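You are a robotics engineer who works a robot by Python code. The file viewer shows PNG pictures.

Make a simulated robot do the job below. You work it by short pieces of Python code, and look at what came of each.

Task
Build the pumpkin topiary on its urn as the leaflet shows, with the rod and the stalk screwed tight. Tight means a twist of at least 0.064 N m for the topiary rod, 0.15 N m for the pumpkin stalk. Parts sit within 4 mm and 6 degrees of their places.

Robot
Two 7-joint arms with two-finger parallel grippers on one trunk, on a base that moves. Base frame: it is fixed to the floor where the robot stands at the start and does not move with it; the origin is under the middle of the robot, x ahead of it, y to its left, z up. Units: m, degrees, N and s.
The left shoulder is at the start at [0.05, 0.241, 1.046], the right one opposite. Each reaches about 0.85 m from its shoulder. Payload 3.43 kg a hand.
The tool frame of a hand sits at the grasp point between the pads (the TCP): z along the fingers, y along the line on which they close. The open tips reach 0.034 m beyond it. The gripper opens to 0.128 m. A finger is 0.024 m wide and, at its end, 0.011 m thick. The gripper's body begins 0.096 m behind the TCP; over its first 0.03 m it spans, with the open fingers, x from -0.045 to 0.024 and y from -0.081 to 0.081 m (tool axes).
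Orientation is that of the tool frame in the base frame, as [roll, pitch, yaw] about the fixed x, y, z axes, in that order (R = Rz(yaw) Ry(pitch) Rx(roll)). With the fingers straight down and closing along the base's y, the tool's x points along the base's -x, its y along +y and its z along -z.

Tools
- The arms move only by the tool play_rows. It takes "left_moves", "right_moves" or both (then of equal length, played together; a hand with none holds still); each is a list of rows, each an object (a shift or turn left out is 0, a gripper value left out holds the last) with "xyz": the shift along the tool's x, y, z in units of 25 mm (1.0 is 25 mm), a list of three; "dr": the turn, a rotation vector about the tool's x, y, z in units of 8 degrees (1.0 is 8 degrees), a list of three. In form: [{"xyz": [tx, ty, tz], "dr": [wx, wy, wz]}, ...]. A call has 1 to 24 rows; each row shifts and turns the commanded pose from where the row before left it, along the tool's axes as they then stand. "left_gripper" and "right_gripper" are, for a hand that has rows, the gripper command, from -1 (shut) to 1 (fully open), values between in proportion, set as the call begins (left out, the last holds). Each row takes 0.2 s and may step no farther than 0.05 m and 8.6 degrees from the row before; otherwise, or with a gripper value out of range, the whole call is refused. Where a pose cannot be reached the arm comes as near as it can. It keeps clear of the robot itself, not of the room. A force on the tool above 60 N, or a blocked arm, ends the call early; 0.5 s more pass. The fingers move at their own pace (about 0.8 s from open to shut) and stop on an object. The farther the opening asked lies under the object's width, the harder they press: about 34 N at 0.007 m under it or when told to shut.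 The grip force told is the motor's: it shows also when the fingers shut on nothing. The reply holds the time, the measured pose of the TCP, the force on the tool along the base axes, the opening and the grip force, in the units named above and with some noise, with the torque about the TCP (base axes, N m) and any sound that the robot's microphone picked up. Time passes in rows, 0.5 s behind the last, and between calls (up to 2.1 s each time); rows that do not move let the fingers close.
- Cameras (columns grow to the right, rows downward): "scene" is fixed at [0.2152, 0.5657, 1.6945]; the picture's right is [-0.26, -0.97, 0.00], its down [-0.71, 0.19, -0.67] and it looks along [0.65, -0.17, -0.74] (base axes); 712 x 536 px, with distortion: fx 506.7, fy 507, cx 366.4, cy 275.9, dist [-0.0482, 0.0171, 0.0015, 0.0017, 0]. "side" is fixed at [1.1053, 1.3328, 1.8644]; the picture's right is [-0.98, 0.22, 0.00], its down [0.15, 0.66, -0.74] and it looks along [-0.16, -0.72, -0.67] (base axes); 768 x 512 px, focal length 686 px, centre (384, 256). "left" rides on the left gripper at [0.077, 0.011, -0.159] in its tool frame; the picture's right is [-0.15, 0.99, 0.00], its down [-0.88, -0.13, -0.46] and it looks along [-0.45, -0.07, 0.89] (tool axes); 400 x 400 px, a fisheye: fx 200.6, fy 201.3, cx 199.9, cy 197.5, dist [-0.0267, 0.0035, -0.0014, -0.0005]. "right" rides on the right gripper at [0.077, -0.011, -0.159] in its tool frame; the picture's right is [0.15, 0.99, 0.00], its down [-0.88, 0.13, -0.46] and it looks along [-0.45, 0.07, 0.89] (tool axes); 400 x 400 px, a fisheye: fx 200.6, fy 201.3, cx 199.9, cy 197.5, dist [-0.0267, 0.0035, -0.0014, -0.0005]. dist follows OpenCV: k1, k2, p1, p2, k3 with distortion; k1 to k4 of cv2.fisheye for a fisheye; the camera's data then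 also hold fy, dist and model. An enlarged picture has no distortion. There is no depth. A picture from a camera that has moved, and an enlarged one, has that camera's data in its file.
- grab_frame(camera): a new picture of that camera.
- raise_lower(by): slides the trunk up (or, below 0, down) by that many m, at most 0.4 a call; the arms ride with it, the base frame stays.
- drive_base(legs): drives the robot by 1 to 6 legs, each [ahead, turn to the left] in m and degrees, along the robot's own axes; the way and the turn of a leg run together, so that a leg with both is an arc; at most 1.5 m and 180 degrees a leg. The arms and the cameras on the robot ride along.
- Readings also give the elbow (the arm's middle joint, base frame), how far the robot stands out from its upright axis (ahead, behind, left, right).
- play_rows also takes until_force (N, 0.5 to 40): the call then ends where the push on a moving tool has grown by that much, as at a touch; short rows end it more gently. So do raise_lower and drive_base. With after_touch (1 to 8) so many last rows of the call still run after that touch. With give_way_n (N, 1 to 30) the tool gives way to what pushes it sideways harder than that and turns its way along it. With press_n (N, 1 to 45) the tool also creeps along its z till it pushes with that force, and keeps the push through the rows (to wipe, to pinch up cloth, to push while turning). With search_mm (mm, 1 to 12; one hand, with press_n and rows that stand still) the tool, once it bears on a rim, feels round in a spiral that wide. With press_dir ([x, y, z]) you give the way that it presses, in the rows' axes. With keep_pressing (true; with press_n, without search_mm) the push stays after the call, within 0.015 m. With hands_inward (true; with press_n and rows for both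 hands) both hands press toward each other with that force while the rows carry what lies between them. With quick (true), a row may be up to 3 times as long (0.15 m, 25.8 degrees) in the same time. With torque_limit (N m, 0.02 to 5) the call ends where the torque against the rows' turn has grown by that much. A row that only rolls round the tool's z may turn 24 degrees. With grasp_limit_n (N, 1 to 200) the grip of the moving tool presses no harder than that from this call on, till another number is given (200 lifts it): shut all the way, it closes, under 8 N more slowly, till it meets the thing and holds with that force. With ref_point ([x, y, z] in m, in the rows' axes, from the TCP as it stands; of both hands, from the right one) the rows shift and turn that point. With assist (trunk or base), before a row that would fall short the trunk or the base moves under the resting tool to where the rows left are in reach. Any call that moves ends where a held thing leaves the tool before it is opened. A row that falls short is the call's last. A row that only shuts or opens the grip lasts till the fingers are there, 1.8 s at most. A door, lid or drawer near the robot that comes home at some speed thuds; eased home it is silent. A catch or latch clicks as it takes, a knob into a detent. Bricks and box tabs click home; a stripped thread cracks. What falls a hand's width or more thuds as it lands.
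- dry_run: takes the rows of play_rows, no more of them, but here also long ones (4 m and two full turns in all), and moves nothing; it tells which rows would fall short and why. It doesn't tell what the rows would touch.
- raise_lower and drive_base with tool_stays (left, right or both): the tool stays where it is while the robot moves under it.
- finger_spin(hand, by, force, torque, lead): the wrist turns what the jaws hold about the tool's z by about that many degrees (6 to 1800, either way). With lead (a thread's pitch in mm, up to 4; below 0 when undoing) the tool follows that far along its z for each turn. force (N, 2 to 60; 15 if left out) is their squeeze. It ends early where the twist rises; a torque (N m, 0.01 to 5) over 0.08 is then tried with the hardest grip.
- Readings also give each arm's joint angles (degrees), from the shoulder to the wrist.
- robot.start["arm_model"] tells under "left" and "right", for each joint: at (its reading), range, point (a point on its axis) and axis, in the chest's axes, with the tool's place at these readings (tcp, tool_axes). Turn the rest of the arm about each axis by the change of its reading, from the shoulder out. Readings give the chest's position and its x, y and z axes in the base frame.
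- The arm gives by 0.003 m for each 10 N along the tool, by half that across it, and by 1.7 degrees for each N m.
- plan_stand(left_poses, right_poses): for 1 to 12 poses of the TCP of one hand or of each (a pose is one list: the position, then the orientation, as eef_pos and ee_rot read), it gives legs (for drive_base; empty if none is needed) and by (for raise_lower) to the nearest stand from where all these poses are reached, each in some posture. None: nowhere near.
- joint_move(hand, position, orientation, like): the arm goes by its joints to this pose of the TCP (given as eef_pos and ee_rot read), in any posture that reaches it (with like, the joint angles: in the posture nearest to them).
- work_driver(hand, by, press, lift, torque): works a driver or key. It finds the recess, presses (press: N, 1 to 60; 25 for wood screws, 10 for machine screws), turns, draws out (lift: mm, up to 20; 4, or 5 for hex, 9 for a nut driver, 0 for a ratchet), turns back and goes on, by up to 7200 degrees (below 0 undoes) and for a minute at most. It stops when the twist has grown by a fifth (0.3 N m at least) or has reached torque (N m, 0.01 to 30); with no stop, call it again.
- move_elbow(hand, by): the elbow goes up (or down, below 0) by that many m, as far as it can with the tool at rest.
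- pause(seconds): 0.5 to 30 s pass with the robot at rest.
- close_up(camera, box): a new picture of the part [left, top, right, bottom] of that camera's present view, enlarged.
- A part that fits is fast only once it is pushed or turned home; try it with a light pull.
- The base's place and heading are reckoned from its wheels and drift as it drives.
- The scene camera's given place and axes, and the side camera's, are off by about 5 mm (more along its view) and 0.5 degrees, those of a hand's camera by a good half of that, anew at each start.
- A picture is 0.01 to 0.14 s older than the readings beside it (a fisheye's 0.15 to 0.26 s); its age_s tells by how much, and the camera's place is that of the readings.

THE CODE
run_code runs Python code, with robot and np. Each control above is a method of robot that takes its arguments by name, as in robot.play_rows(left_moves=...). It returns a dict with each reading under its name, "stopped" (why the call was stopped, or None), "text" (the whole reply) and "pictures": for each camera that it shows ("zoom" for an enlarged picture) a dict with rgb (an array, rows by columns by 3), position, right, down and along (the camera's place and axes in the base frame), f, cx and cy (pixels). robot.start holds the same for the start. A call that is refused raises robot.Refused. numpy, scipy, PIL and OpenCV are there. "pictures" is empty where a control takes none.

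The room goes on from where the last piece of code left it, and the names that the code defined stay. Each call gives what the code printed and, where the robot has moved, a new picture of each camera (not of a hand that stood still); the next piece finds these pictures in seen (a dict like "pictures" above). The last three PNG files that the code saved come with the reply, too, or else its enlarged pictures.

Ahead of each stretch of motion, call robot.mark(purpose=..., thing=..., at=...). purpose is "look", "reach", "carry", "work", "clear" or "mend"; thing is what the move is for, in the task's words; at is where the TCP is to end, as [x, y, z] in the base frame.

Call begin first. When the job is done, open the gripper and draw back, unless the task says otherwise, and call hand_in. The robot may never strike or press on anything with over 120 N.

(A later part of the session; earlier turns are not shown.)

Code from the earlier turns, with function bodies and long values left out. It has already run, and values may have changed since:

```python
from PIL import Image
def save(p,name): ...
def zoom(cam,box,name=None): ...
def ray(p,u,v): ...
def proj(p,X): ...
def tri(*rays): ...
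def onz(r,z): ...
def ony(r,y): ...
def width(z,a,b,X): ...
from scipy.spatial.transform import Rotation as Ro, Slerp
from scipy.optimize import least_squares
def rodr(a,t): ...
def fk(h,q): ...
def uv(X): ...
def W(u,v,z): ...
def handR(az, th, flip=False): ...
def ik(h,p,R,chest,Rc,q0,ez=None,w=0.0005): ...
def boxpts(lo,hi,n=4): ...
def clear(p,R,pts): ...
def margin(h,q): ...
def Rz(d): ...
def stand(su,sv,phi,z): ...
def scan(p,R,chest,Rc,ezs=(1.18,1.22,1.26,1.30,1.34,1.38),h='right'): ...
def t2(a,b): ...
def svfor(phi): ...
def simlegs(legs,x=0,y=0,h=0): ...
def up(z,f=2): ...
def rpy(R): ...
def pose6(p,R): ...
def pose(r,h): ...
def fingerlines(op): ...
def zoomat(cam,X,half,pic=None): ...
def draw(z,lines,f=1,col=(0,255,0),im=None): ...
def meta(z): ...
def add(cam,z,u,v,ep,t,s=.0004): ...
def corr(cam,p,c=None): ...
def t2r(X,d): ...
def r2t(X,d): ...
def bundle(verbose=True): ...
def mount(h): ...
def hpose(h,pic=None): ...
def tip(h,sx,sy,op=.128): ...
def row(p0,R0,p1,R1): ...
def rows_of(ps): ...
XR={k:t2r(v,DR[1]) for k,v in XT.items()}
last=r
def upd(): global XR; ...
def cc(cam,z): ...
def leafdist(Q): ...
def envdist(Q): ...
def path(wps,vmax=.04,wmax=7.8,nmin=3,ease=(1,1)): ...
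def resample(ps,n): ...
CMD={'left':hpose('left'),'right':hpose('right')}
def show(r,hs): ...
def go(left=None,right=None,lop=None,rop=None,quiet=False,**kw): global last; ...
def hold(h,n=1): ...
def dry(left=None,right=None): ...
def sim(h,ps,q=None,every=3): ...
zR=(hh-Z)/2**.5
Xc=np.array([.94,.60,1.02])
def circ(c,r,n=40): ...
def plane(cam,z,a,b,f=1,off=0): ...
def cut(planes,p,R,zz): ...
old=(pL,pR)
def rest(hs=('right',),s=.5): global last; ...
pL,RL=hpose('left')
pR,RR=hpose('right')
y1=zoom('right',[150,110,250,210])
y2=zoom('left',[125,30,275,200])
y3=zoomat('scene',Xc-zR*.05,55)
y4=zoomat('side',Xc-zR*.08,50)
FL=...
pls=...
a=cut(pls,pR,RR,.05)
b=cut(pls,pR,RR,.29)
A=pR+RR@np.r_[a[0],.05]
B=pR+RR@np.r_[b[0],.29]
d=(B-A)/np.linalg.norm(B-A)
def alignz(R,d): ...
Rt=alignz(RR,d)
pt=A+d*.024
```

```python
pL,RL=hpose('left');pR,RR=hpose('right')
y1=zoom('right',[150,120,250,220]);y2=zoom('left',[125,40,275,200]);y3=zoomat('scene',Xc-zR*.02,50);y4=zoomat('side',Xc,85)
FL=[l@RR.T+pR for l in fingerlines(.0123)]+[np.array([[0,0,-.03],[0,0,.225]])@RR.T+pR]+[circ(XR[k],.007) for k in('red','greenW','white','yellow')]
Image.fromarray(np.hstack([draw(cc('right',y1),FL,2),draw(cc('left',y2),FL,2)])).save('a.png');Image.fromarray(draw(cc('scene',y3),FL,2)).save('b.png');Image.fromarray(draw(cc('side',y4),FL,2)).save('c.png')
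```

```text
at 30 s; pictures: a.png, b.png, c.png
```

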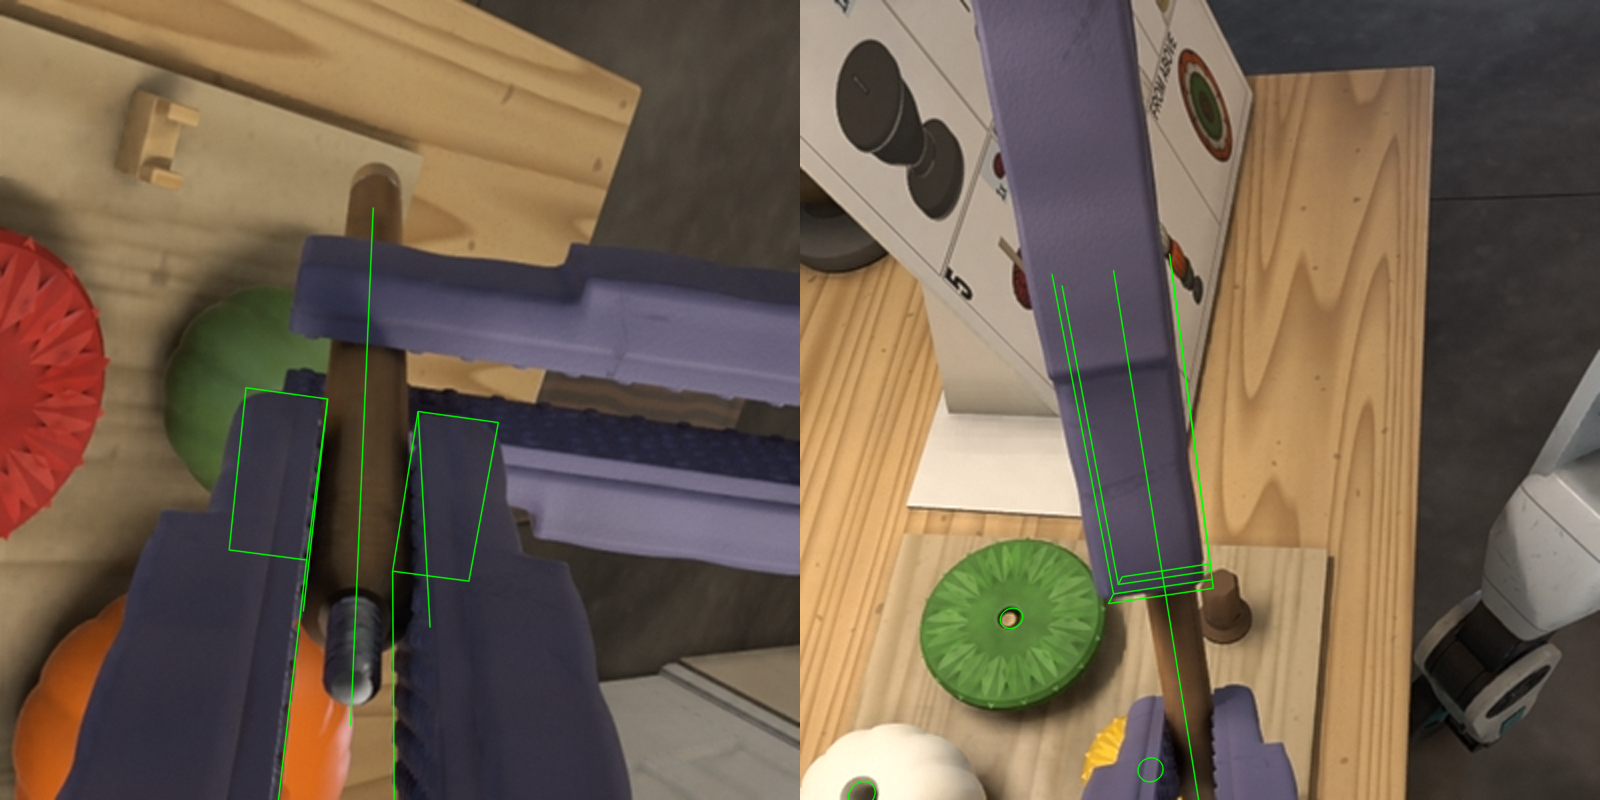

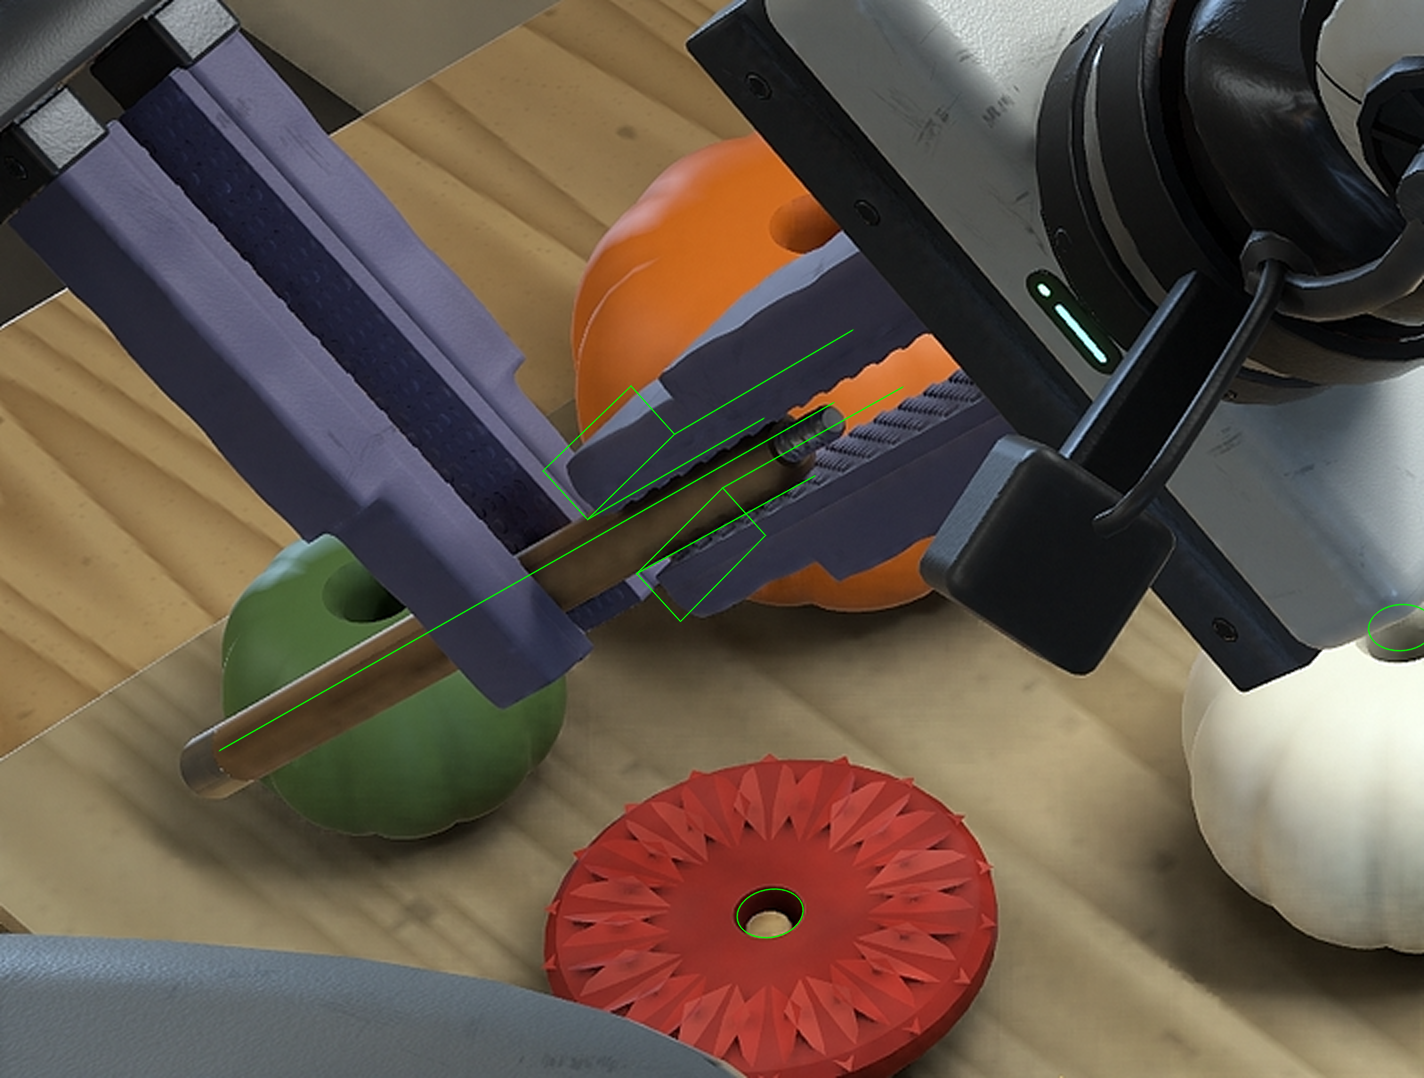

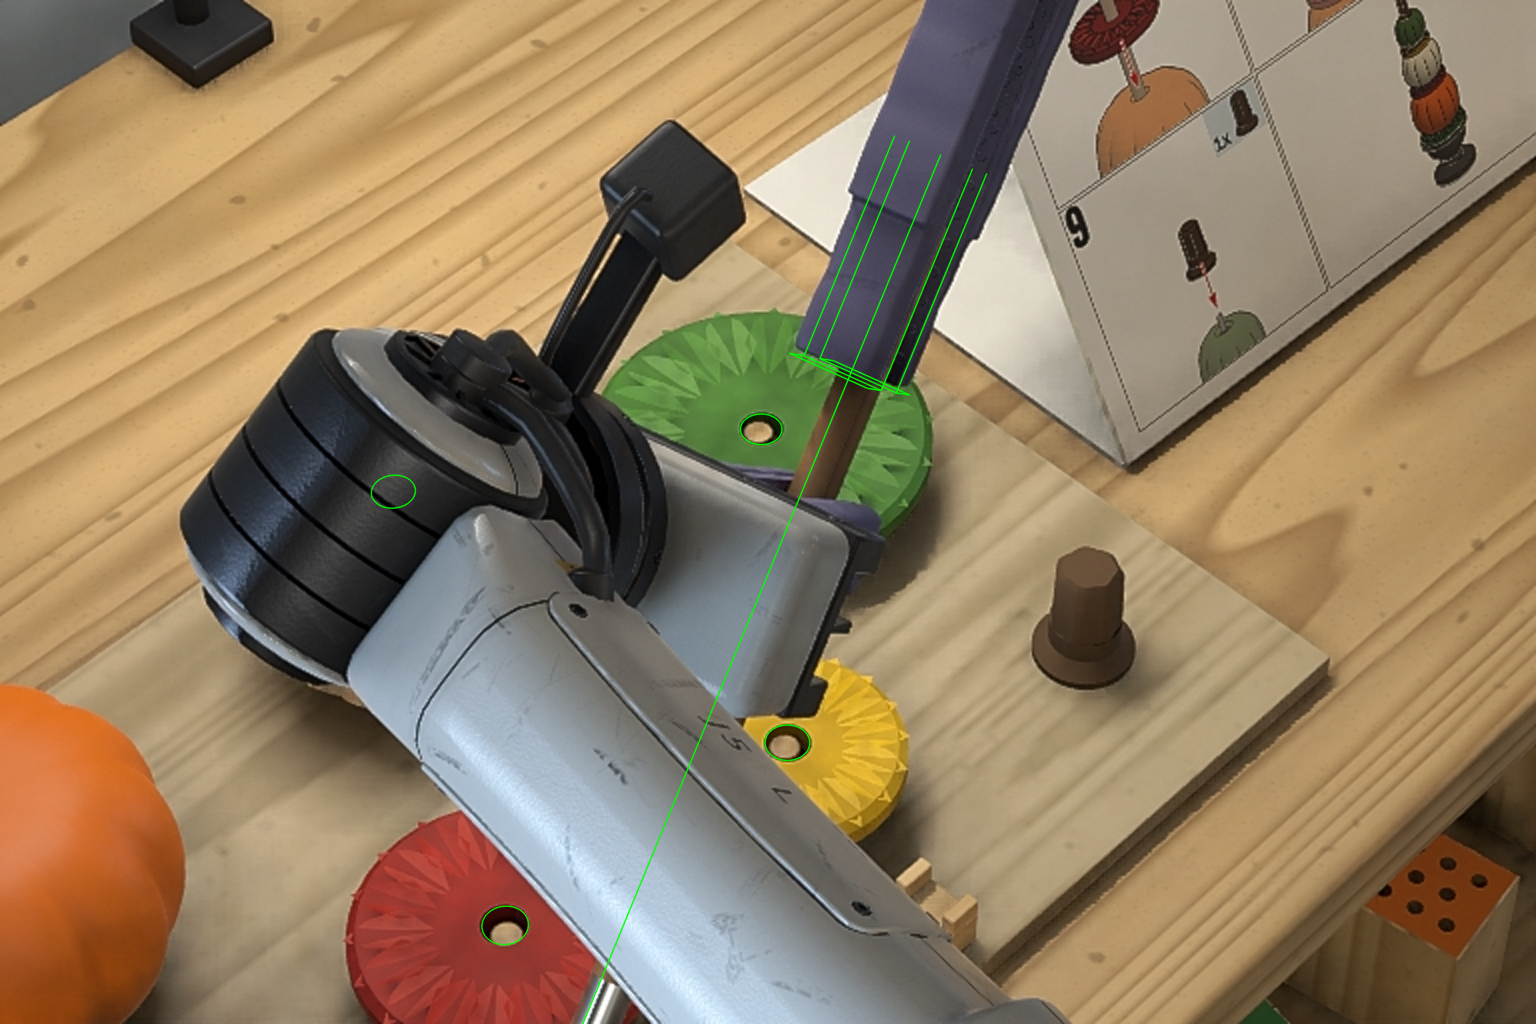

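```python
S=XR['studbase'].copy();S[:2]=(XR['stud'][:2]+XR['studbase'][:2])/2
p0,R0=CMD['left']
pl=path([(p0,R0),(p0-.05*R0[:,2],R0),(np.array([.99,.82,1.04]),Slerp([0,1],Ro.from_matrix([R0,handR(20,0,True)]))(.55).as_matrix()),(np.array([.95,.99,.96]),handR(20,0,True))])
Rv=handR(-105,0,True)
p0,R0=CMD['right'];sl=Slerp([0,1],Ro.from_matrix([R0,Rv]))
pr=path([(p0,R0),(W(.56,.27,1.17),sl(.5).as_matrix()),(W(.44,.41,1.19),sl(.9).as_matrix()),(W(.22,.47,1.17),Rv),(np.r_[S[:2],1.145],Rv)])
print(len(pl),len(pr));sim('left',pl);sim('right',pr,every=2)
rodp=np.stack([np.zeros(12),np.zeros(12),np.linspace(0,.23,12)],1)
print([round(envdist(uv(rodp@R.T+p)).min(),3) for p,R in pr]);print(np.array([uv(p+R[:,2]*.23) for p,R in pr]).round(2).tolist())
print(dry(left=pl),dry(right=pr))
```

```text
15 21
0 [ 84.  25. -82.  72. -54.  79. -74.] 0.0 [ 0.88 -0.23  1.19] [256. 397. 454. 616.]
3 [ 87.  29. -80.  69. -52.  87. -77.] 0.0 [ 0.89 -0.25  1.2 ] [316. 457. 513. 629.]
6 [ 91.  42. -83.  83. -62.  93. -84.] 0.0 [ 0.91 -0.32  1.22] [399. 523. 568. 638.]
9 [ 92.  57. -86.  99. -74.  94. -92.] 0.0 [ 0.92 -0.4   1.22] [477. 579. 612. 638.]
12 [  89.   74.  -90.  116.  -88.   90. -100.] 0.0 [ 0.9  -0.49  1.21] [534. 619. 643. 638.]
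14 [  88.   79.  -91.  120.  -92.   87. -102.] 0.0 [ 0.89 -0.52  1.21] [548. 628. 650. 638.]
0 [ 83.  54. -77. 125. -96.  54. -80.] 0.0 [0.18 0.23 1.2 ] [149. 177. 101.  89.]
2 [ 88.  54. -75. 120. -90.  61. -78.] 0.0 [0.18 0.23 1.21] [147. 181. 116. 104.]
4 [ 96.  52. -74. 109. -83.  76. -74.] 0.0 [0.19 0.23 1.24] [140. 200. 142. 130.]
6 [102.  51. -75.  95. -80.  90. -74.] 0.0 [0.19 0.23 1.26] [ 94. 217. 163. 151.]
8 [106.  49. -78.  80. -81. 101. -75.] 0.0 [0.2  0.23 1.28] [ 65. 190. 178. 166.]
10 [109.  46. -82.  64. -85. 109. -80.] 0.0 [0.21 0.23 1.29] [ 84. 140. 143. 180.]
12 [111.  46. -85.  51. -90. 112. -90.] 0.0 [0.21 0.22 1.3 ] [ 83. 123. 124. 185.]
14 [113.  52. -87.  49. -93. 114. -97.] 0.0 [0.18 0.22 1.29] [115. 162. 161. 183.]
16 [ 114.   59.  -89.   48.  -96.  115. -105.] 0.0 [0.14 0.21 1.29] [116. 197. 191. 179.]
18 [ 115.   65.  -90.   44. -100.  113. -115.] 0.0 [0.11 0.2  1.28] [114. 187. 185. 174.]
20 [ 115.   67.  -91.   43. -101.  112. -119.] 0.0 [0.1  0.2  1.27] [111. 185. 181. 171.]
[np.float64(0.257), np.float64(0.254), np.float64(0.242), np.float64(0.224), np.float64(0.203), np.float64(0.183), np.float64(0.158), np.float64(0.131), np.float64(0.105), np.float64(0.088), np.float64(0.089), np.float64(0.107), np.float64(0.126), np.float64(0.138), np.float64(0.146), np.float64(0.151), np.float64(0.156), np.float64(0.161), np.float64(0.166), np.float64(0.167), np.float64(0.167)]
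[[0.79, 0.08, 0.91], [0.78, 0.09, 0.92], [0.77, 0.12, 0.93], [0.75, 0.16, 0.94], [0.72, 0.2, 0.95], [0.69, 0.24, 0.96], [0.65, 0.27, 0.96], [0.61, 0.31, 0.96], [0.57, 0.34, 0.96], [0.53, 0.37, 0.96], [0.49, 0.39, 0.96], [0.45, 0.42, 0.96], [0.41, 0.44, 0.96], [0.37, 0.45, 0.96], [0.33, 0.46, 0.95], [0.29, 0.46, 0.95], [0.25, 0.47, 0.94], [0.21, 0.47, 0.94], [0.18, 0.48, 0.93], [0.15, 0.48, 0.92], [0.15, 0.48, 0.92]]
every row is in reach every row is in reach
at 30 s; pictures: scene, side
```

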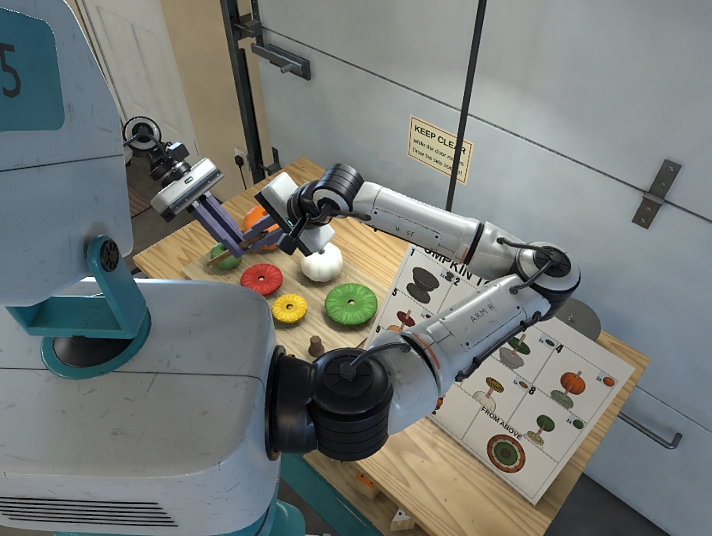

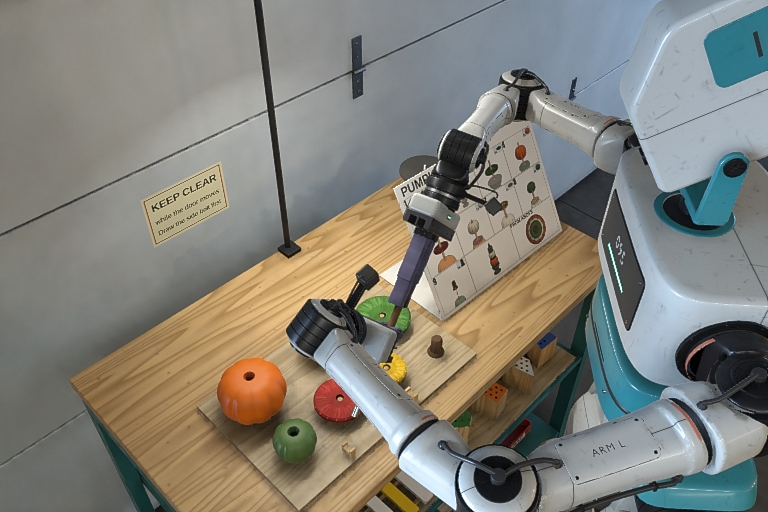

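```python
p0,R0=CMD['left']
pl=path([(p0,R0),(p0-.05*R0[:,2],R0),(np.array([.99,.80,1.045]),Slerp([0,1],Ro.from_matrix([R0,handR(20,0,True)]))(.55).as_matrix()),(np.array([.98,.94,.96]),handR(20,0,True))])
robot.mark(purpose='clear',thing='topiary rod',at=pl[-1][0].tolist())
go(left=hold('left',1),lop=.05,quiet=True);print(last['left_opening'],last['right_opening'])
assert last['left_opening']>.04
prr=[pr[0]]*4+pr;pll=pl+[pl[-1]]*(len(prr)-len(pl))
robot.mark(purpose='carry',thing='topiary rod',at=[S[0],S[1],1.125])
go(left=pll,right=prr)
rest()
pR,RR=hpose('right')
FL=[l@RR.T+pR for l in fingerlines(.0123)]+[np.array([[0,0,-.03],[0,0,.228]])@RR.T+pR,np.array([XR['stud'],XR['studbase']]),circ(S,.0615)]
y1=zoom('right',[155,95,245,185]);y4=zoom('side',[345,45,540,175]);y5=zoomat('side',S+[0,0,.03],22)
Image.fromarray(draw(cc('right',y1),FL,3)).save('a.png');Image.fromarray(draw(cc('side',y4),FL,2)).save('b.png');Image.fromarray(up(y5,2)).save('c.png')
```

```text
0.05 0.0123
left pos [0.9807 0.942  0.9601] err mm [0.7 2.  0.1] deg [-0.16 -0.04 -0.28] F [0.4, 0.5, -0.3] T [0.0, -0.03, -0.01] op 0.05 0.2 q [88.8, 68.4, -92.3, 112.9, -91.7, 86.8, -98.7] elbow [ 0.907 -0.463  1.21 ]
right pos [ 0.694  -0.0051  1.1454] err mm [-1.5 -0.3  0.4] deg [-0.01 -0.02 -0.43] F [-1.1, 0.3, -0.3] T [-0.02, 0.01, 0.02] op 0.0123 33.7 q [116.0, 67.6, -92.3, 42.7, -99.9, 111.8, -118.5] elbow [0.104 0.201 1.273]
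['clock: 36.5', "left joints allow a turn about the tool's z of: [70.0, -270.0]", "right joints allow a turn about the tool's z of: [290.0, -50.0]", 'chest position: [0.4922, 0.7505, 1.2157]']
right pos [ 0.6939 -0.005   1.1454] err mm [-1.6 -0.3  0.4] deg [ 0.   -0.03 -0.45] F [-0.1, 0.5, -0.8] T [0.0, -0.02, -0.02] op 0.0123 33.9 q [116.0, 67.6, -92.3, 42.7, -99.9, 111.8, -118.5] elbow [0.104 0.201 1.273]
['clock: 37.0', 'chest position: [0.4922, 0.7504, 1.2157]']
at 37 s; pictures: scene, right, left, side, a.png, b.png, c.png
```

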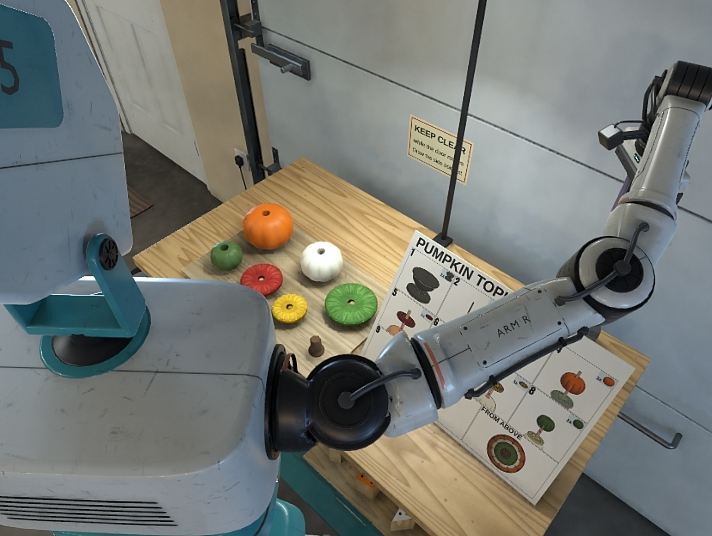

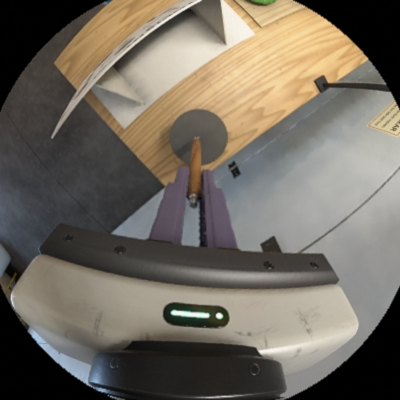

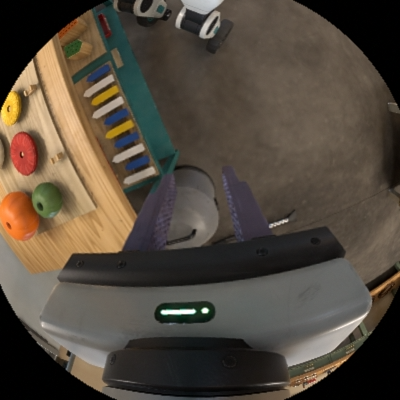

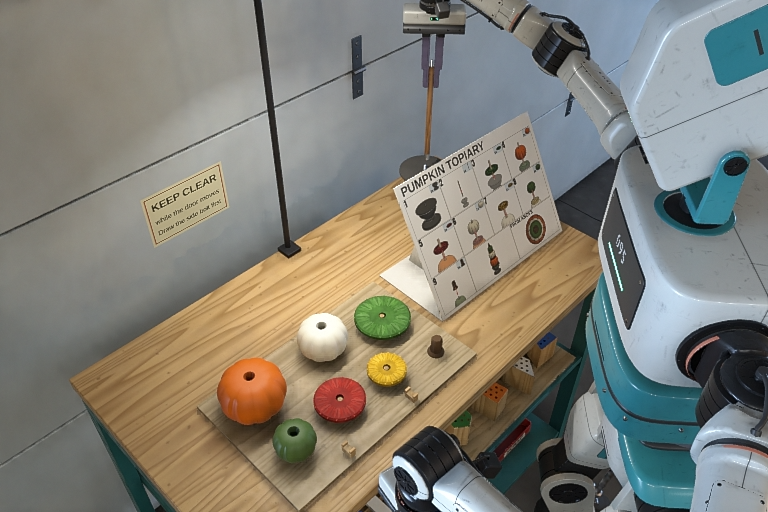

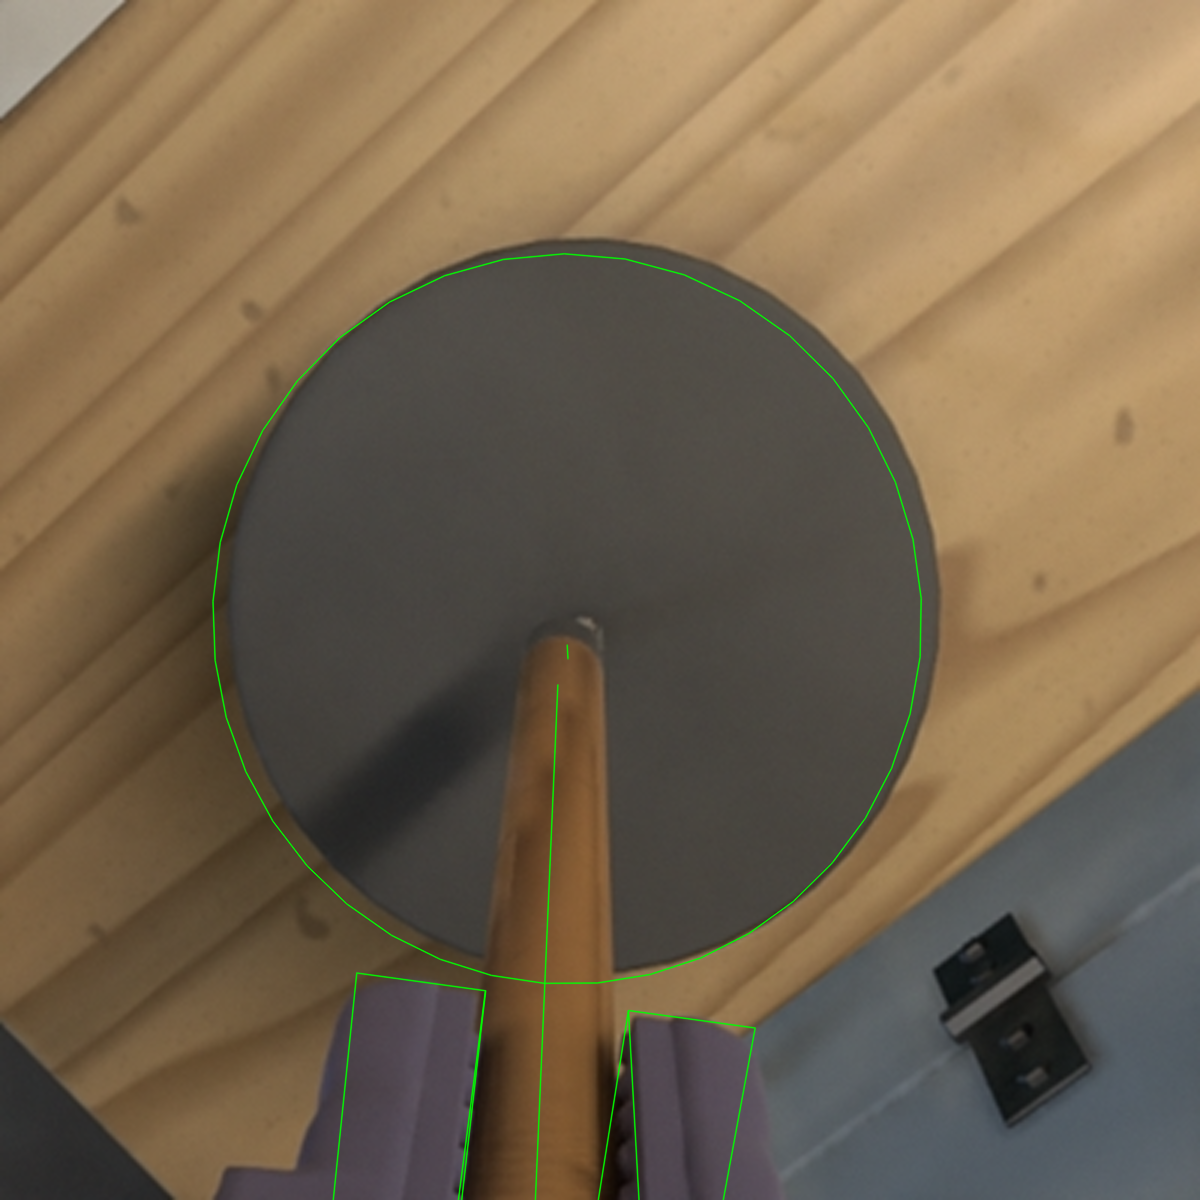

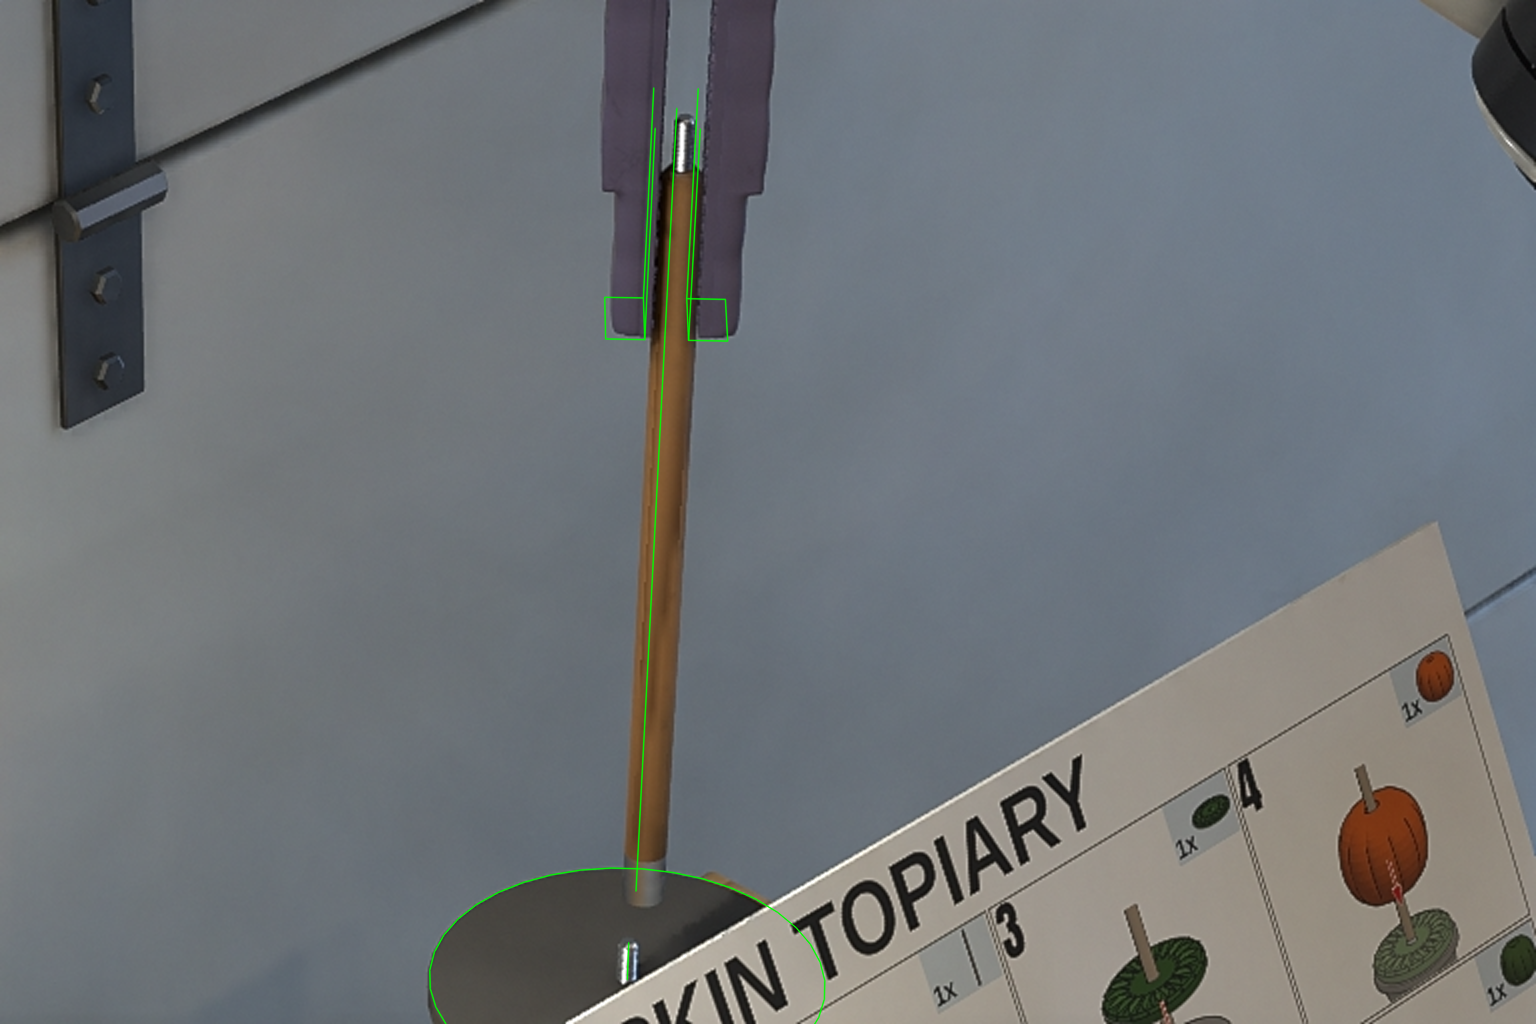

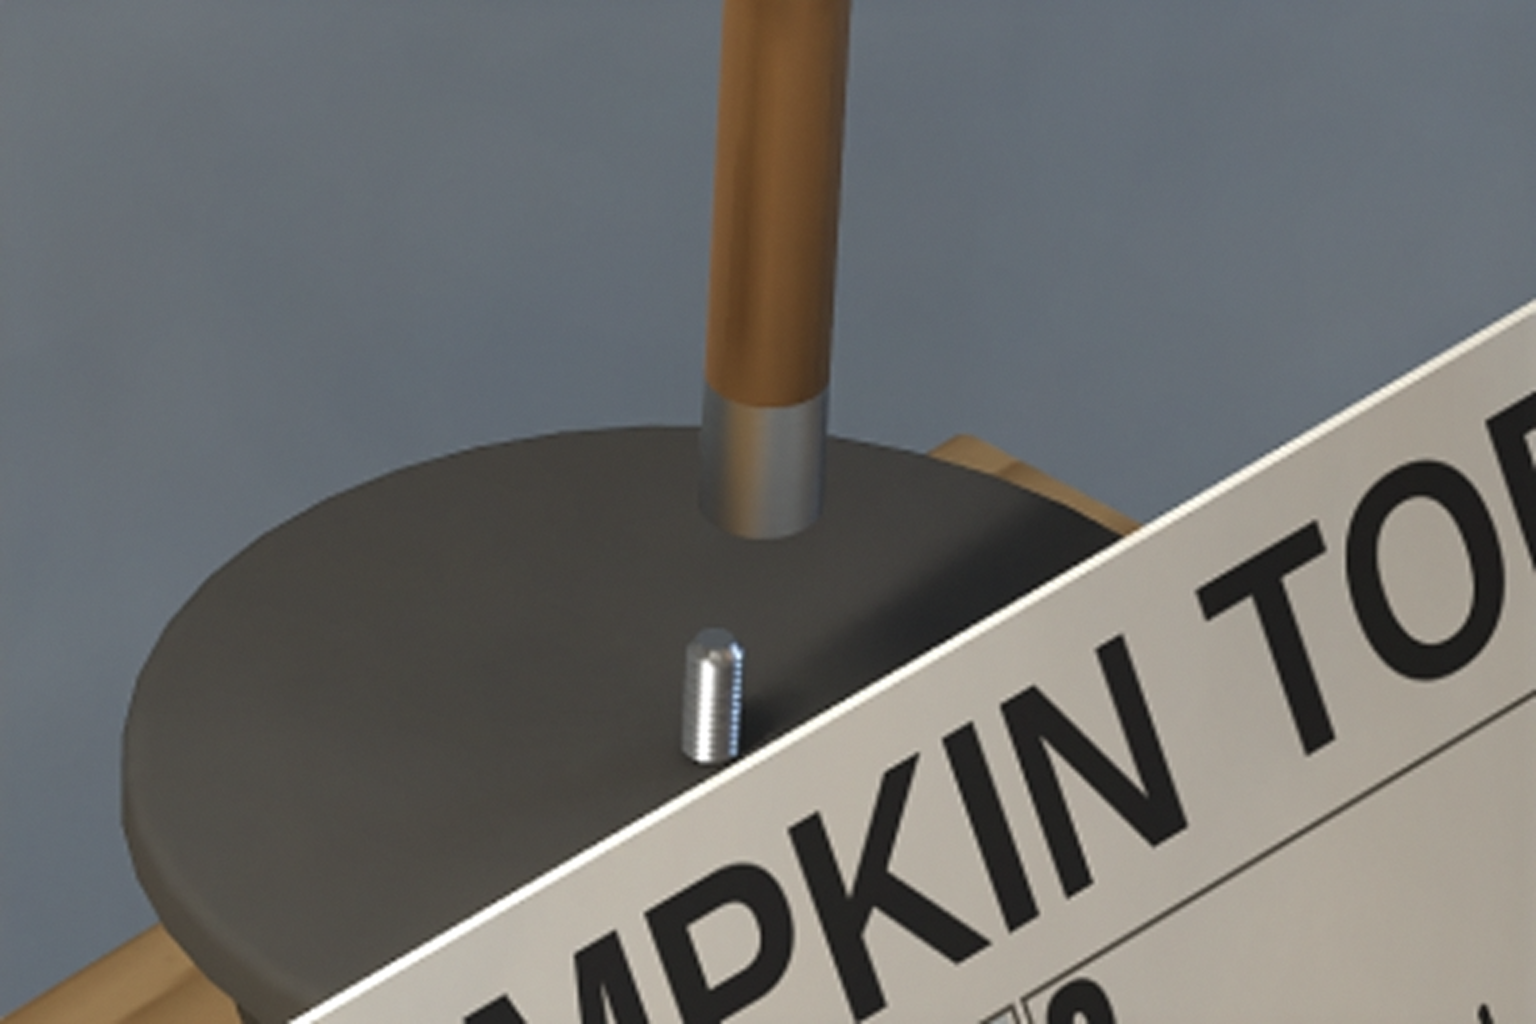

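```python
from scipy.ndimage import map_coordinates, gaussian_filter
def edgefit(q,c,r,rng=.006,angs=None,freeR=True,n=90):
    # fit a level circle (centre c, radius r) to colour edges in picture q
    im=gaussian_filter(q['rgb'].astype(float),(.7,.7,0));c=np.array(c,float);pts=[]
    for a in (np.linspace(0,2*np.pi,n,endpoint=False) if angs is None else np.radians(angs)):
        rr=r+np.linspace(-rng,rng,61);Xs=c+np.stack([rr*np.cos(a),rr*np.sin(a),0*rr],1);u=proj(q,Xs)
        if u.min()<1 or u[:,0].max()>im.shape[1]-2 or u[:,1].max()>im.shape[0]-2: continue
        v=np.stack([map_coordinates(im[...,k],[u[:,1],u[:,0]],order=3,prefilter=False) for k in range(3)],1)
        g=np.linalg.norm(np.gradient(v,axis=0),axis=1);pts.append(Xs[np.argmax(g)])
    pts=np.array(pts)
    f=lambda x:np.linalg.norm(pts[:,:2]-x[:2],axis=1)-(x[2] if freeR else r)
    s=least_squares(f,[c[0],c[1],r],loss='soft_l1',f_scale=.0005);s=least_squares(f,s.x,loss='cauchy',f_scale=.0003)
    return np.array([s.x[0],s.x[1],c[2]]),s.x[2],float(np.mean(np.abs(f(s.x))<.0006))
def px(u,v,f): return (u+.5)/f-.5,(v+.5)/f-.5
q=cc('right',y1);c,r_,ok=edgefit(q,S,.0615);print(c-S,r_,ok)
q2=dict(q);q2['position']=q['position']-(c-S)
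E,e=tri(ray(q2,*px(566,655,3)),ray(cc('side',y5),*px(761,506,2)));T,e2=tri(ray(q2,*proj(q2,S+[0,0,.0143])[0]),ray(cc('side',y5),*px(714,640,2)))
print('rod end - stud top',E-T,e,e2,T,'in hand',RR.T@(E+(c-S)-pR))
```

```text
[0.0031 0.0016 0.    ] 0.06166024916123917 0.8666666666666667
rod end - stud top [-0.0031  0.0026  0.0181] [0.00032765283521024374, 0.0003276528352101177] [0.00011829838065665837, 0.00011829838065655634] [ 0.6956 -0.0048  0.8991] in hand [0.0047 0.0004 0.2282]
at 37 s; pictures: none, as the robot has not moved
```

```python
def shift(d,h='right',vmax=.012,nmin=2,ease=(0,0)):
    p,R=CMD[h];return path([(p,R),(p+np.array(d),R)],vmax=vmax,nmin=nmin,ease=ease)
go(right=shift([.0031,-.0026,-.014],nmin=3),quiet=True);rest()
pR,RR=hpose('right')
y1=zoom('right',[155,95,245,185]);y5=zoomat('side',S+[0,0,.03],22)
q=cc('right',y1);c,r_,ok=edgefit(q,S,.0615);print(c-S,r_,ok)
Image.fromarray(draw(q,[circ(c,r_),circ(c+[0,0,.018],.006)],3)).save('a.png');Image.fromarray(up(y5,2)).save('c.png')
```

```text
right pos [ 0.6977 -0.0085  1.1312] err mm [-0.9 -1.2  0.2] deg [-0.07 -0.01 -0.39] F [0.3, -0.2, -1.3] T [0.0, 0.05, 0.0] op 0.0123 34.1 q [113.9, 68.0, -92.3, 42.7, -99.1, 109.8, -118.6] elbow [0.104 0.2   1.268]
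['clock: 38.4', 'chest position: [0.4922, 0.7504, 1.2157]']
[0.0049 0.0014 0.    ] 0.061776534032056206 0.8666666666666667
at 38 s; pictures: scene, right, side, a.png, c.png
```

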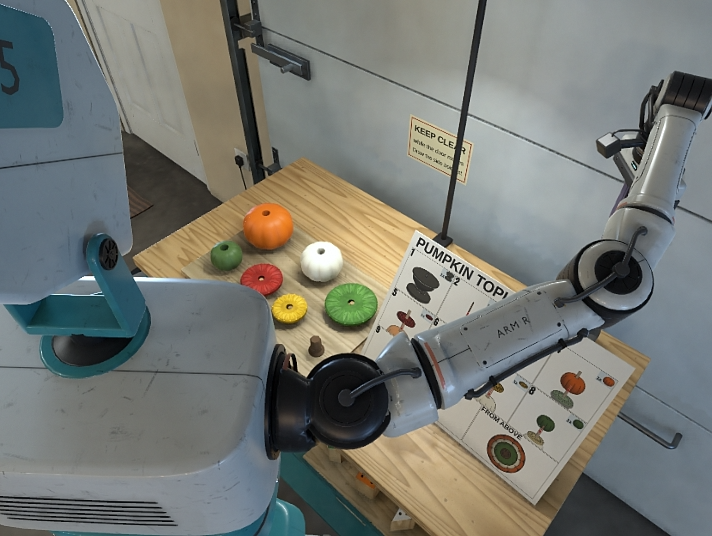

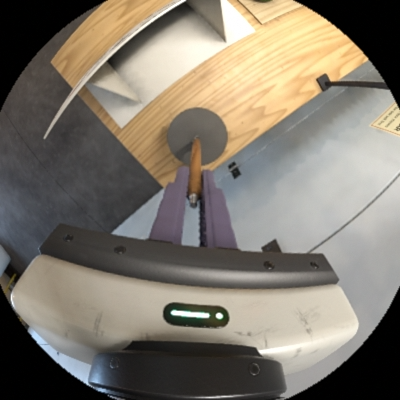

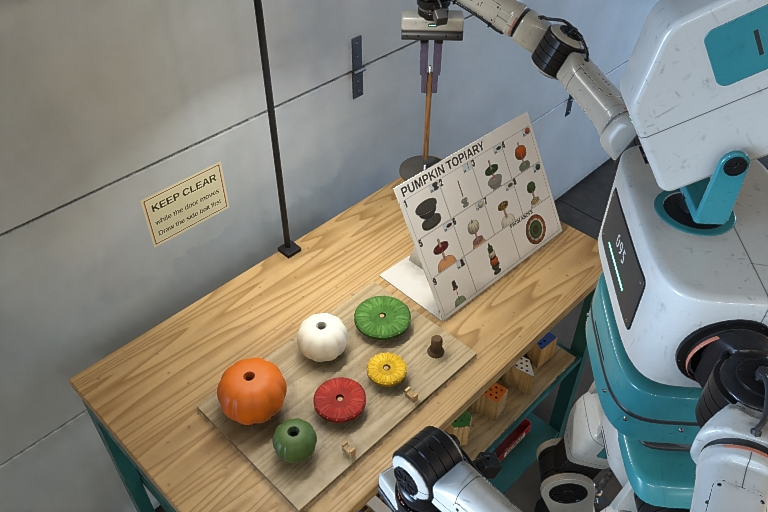

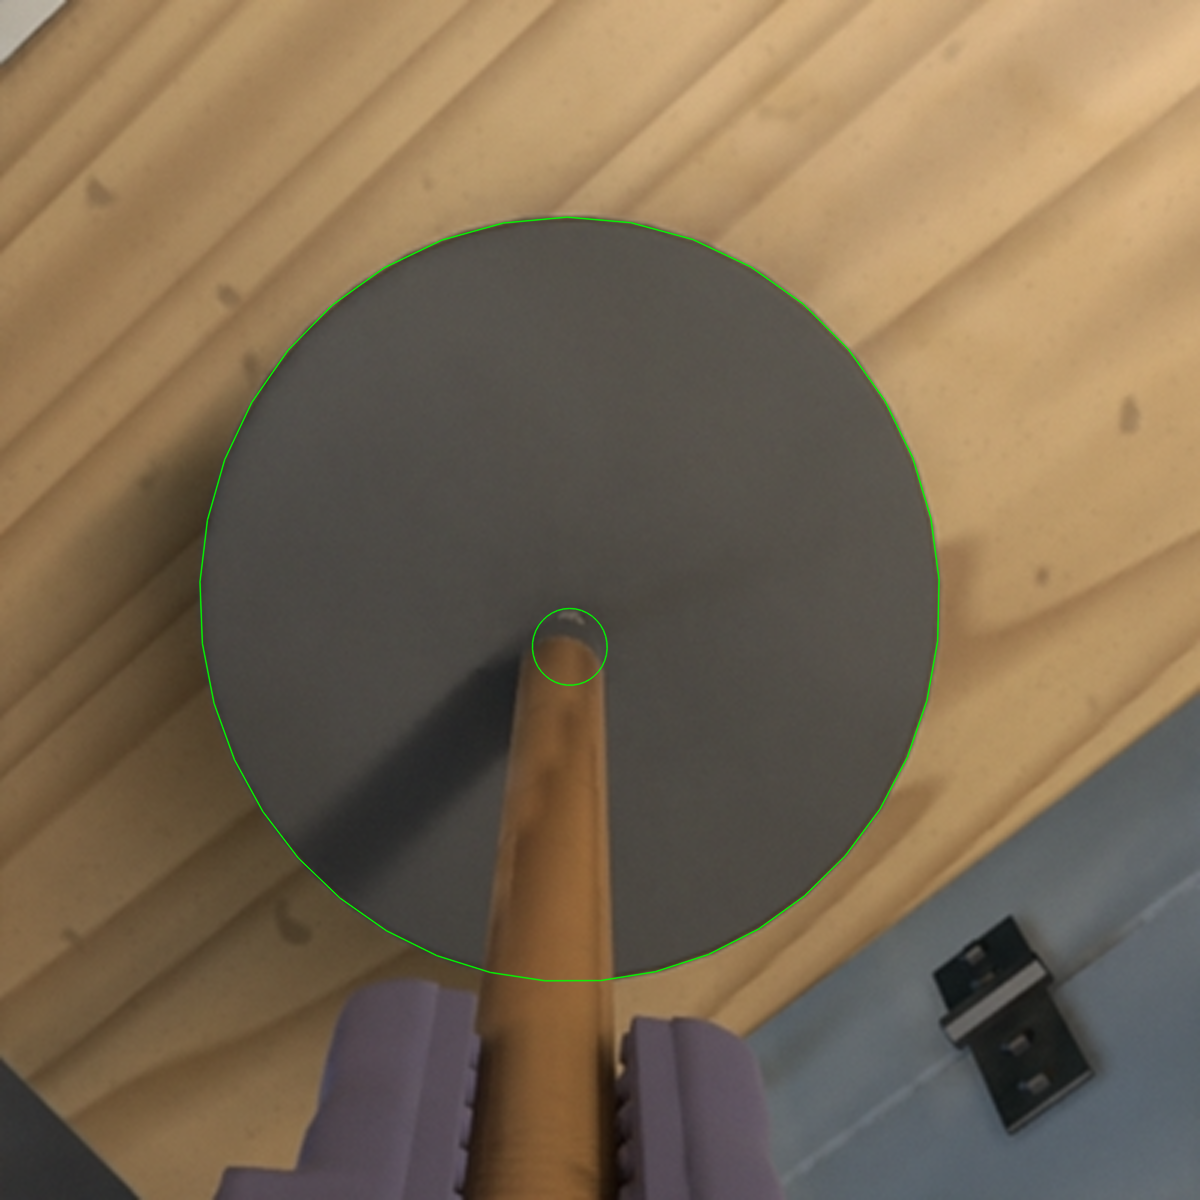

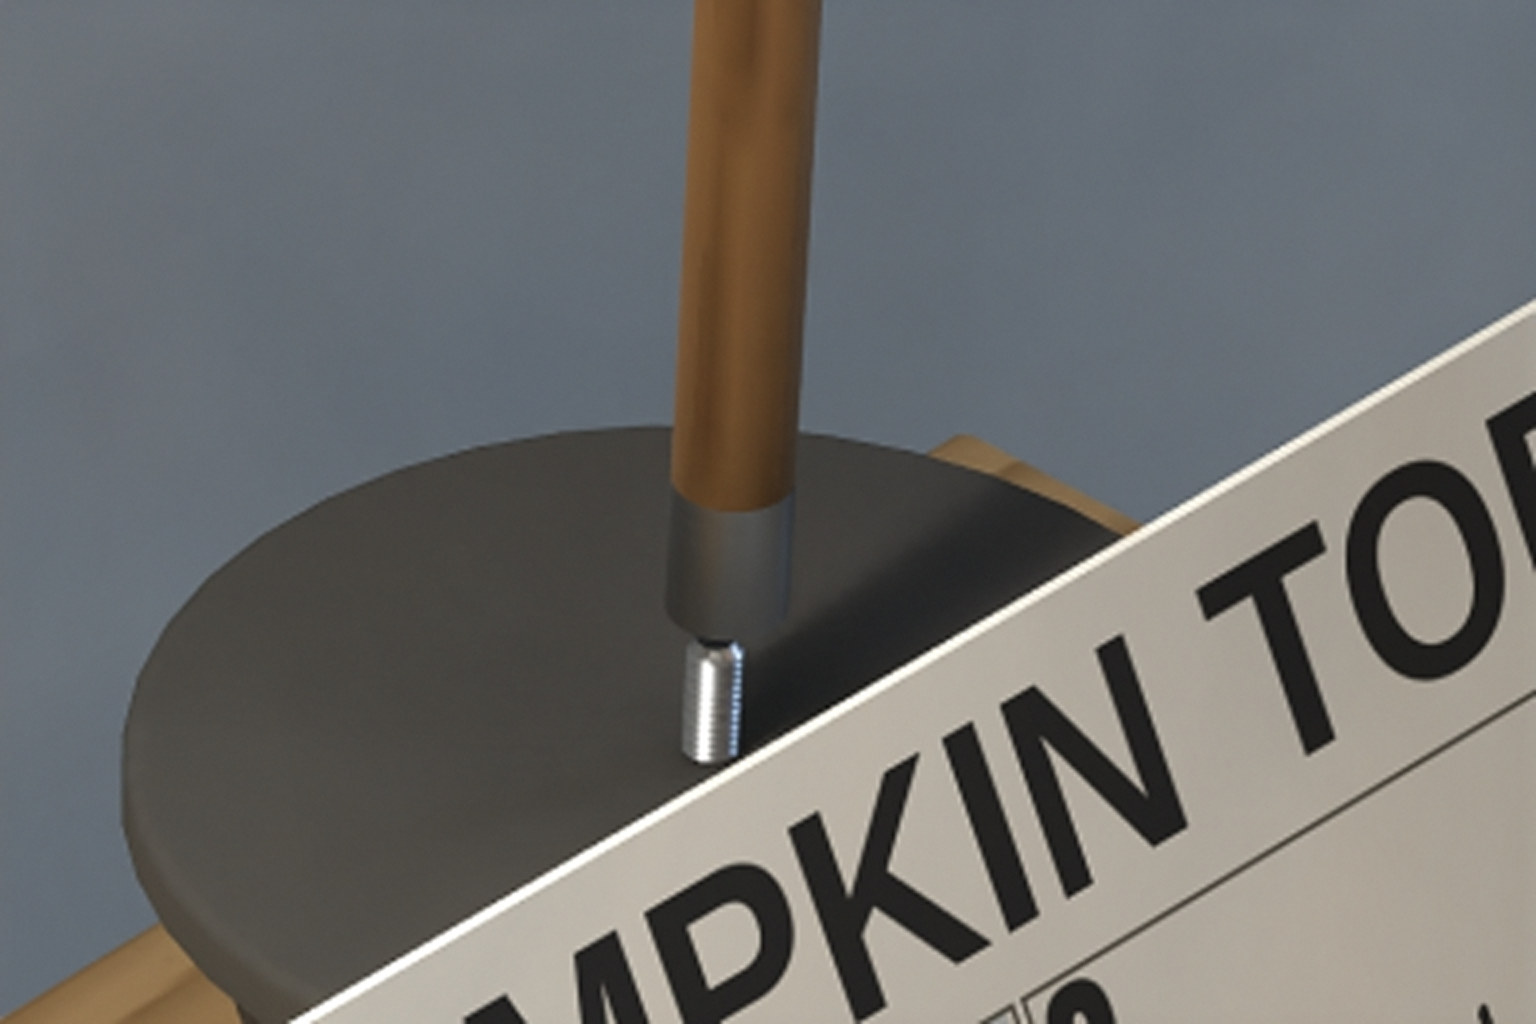

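```python
p,R=CMD['right'];d=np.array([.0013,.0007,0])
ps=[(p,R),(p+d-[0,0,.0005],R)]+[(p+d-[0,0,.0005+.0015*k],R) for k in range(1,12)]
go(right=ps,until_force=4);rest()
y1=zoom('right',[155,95,245,185]);y5=zoomat('side',S+[0,0,.03],22)
q=cc('right',y1);c,r_,ok=edgefit(q,S+[.004,.001,0],.0615);print(c-S,r_,ok)
Image.fromarray(np.hstack([draw(q,[circ(c,r_),circ(c+[0,0,.011],.006)],3)[400:912,300:812],up(y5,1)])).save('a.png')
```

```text
right pos [ 0.6994 -0.0076  1.1194] err mm [-0.6 -1.   5.4] deg [-0.18 -0.   -0.48] F [0.3, 1.0, -0.6] T [-0.04, 0.12, 0.01] op 0.0123 34.3 q [112.0, 69.3, -92.1, 45.1, -98.0, 108.4, -117.2] elbow [0.094 0.198 1.261]
['clock: 41.1', "right joints allow a turn about the tool's z of: [290.0, -50.0]", 'chest position: [0.4922, 0.7506, 1.2157]', "stopped in row 11 (right hand): the force on the tool changed by as much as was asked; the commanded pose now lies on the row's line, as far along as the tool got"]
right pos [ 0.6999 -0.0077  1.1166] err mm [ 0.5 -0.1 -2.8] deg [ 0.02 -0.    0.03] F [-0.2, 1.2, -0.3] T [0.04, 0.03, 0.01] op 0.0123 33.7 q [112.0, 69.2, -92.1, 44.7, -98.0, 108.4, -117.4] elbow [0.097 0.201 1.263]
['clock: 41.6', 'chest position: [0.4922, 0.7507, 1.2157]']
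[0.0055 0.0006 0.    ] 0.061516942793985285 0.8666666666666667
at 42 s; pictures: scene, right, side, a.png
```

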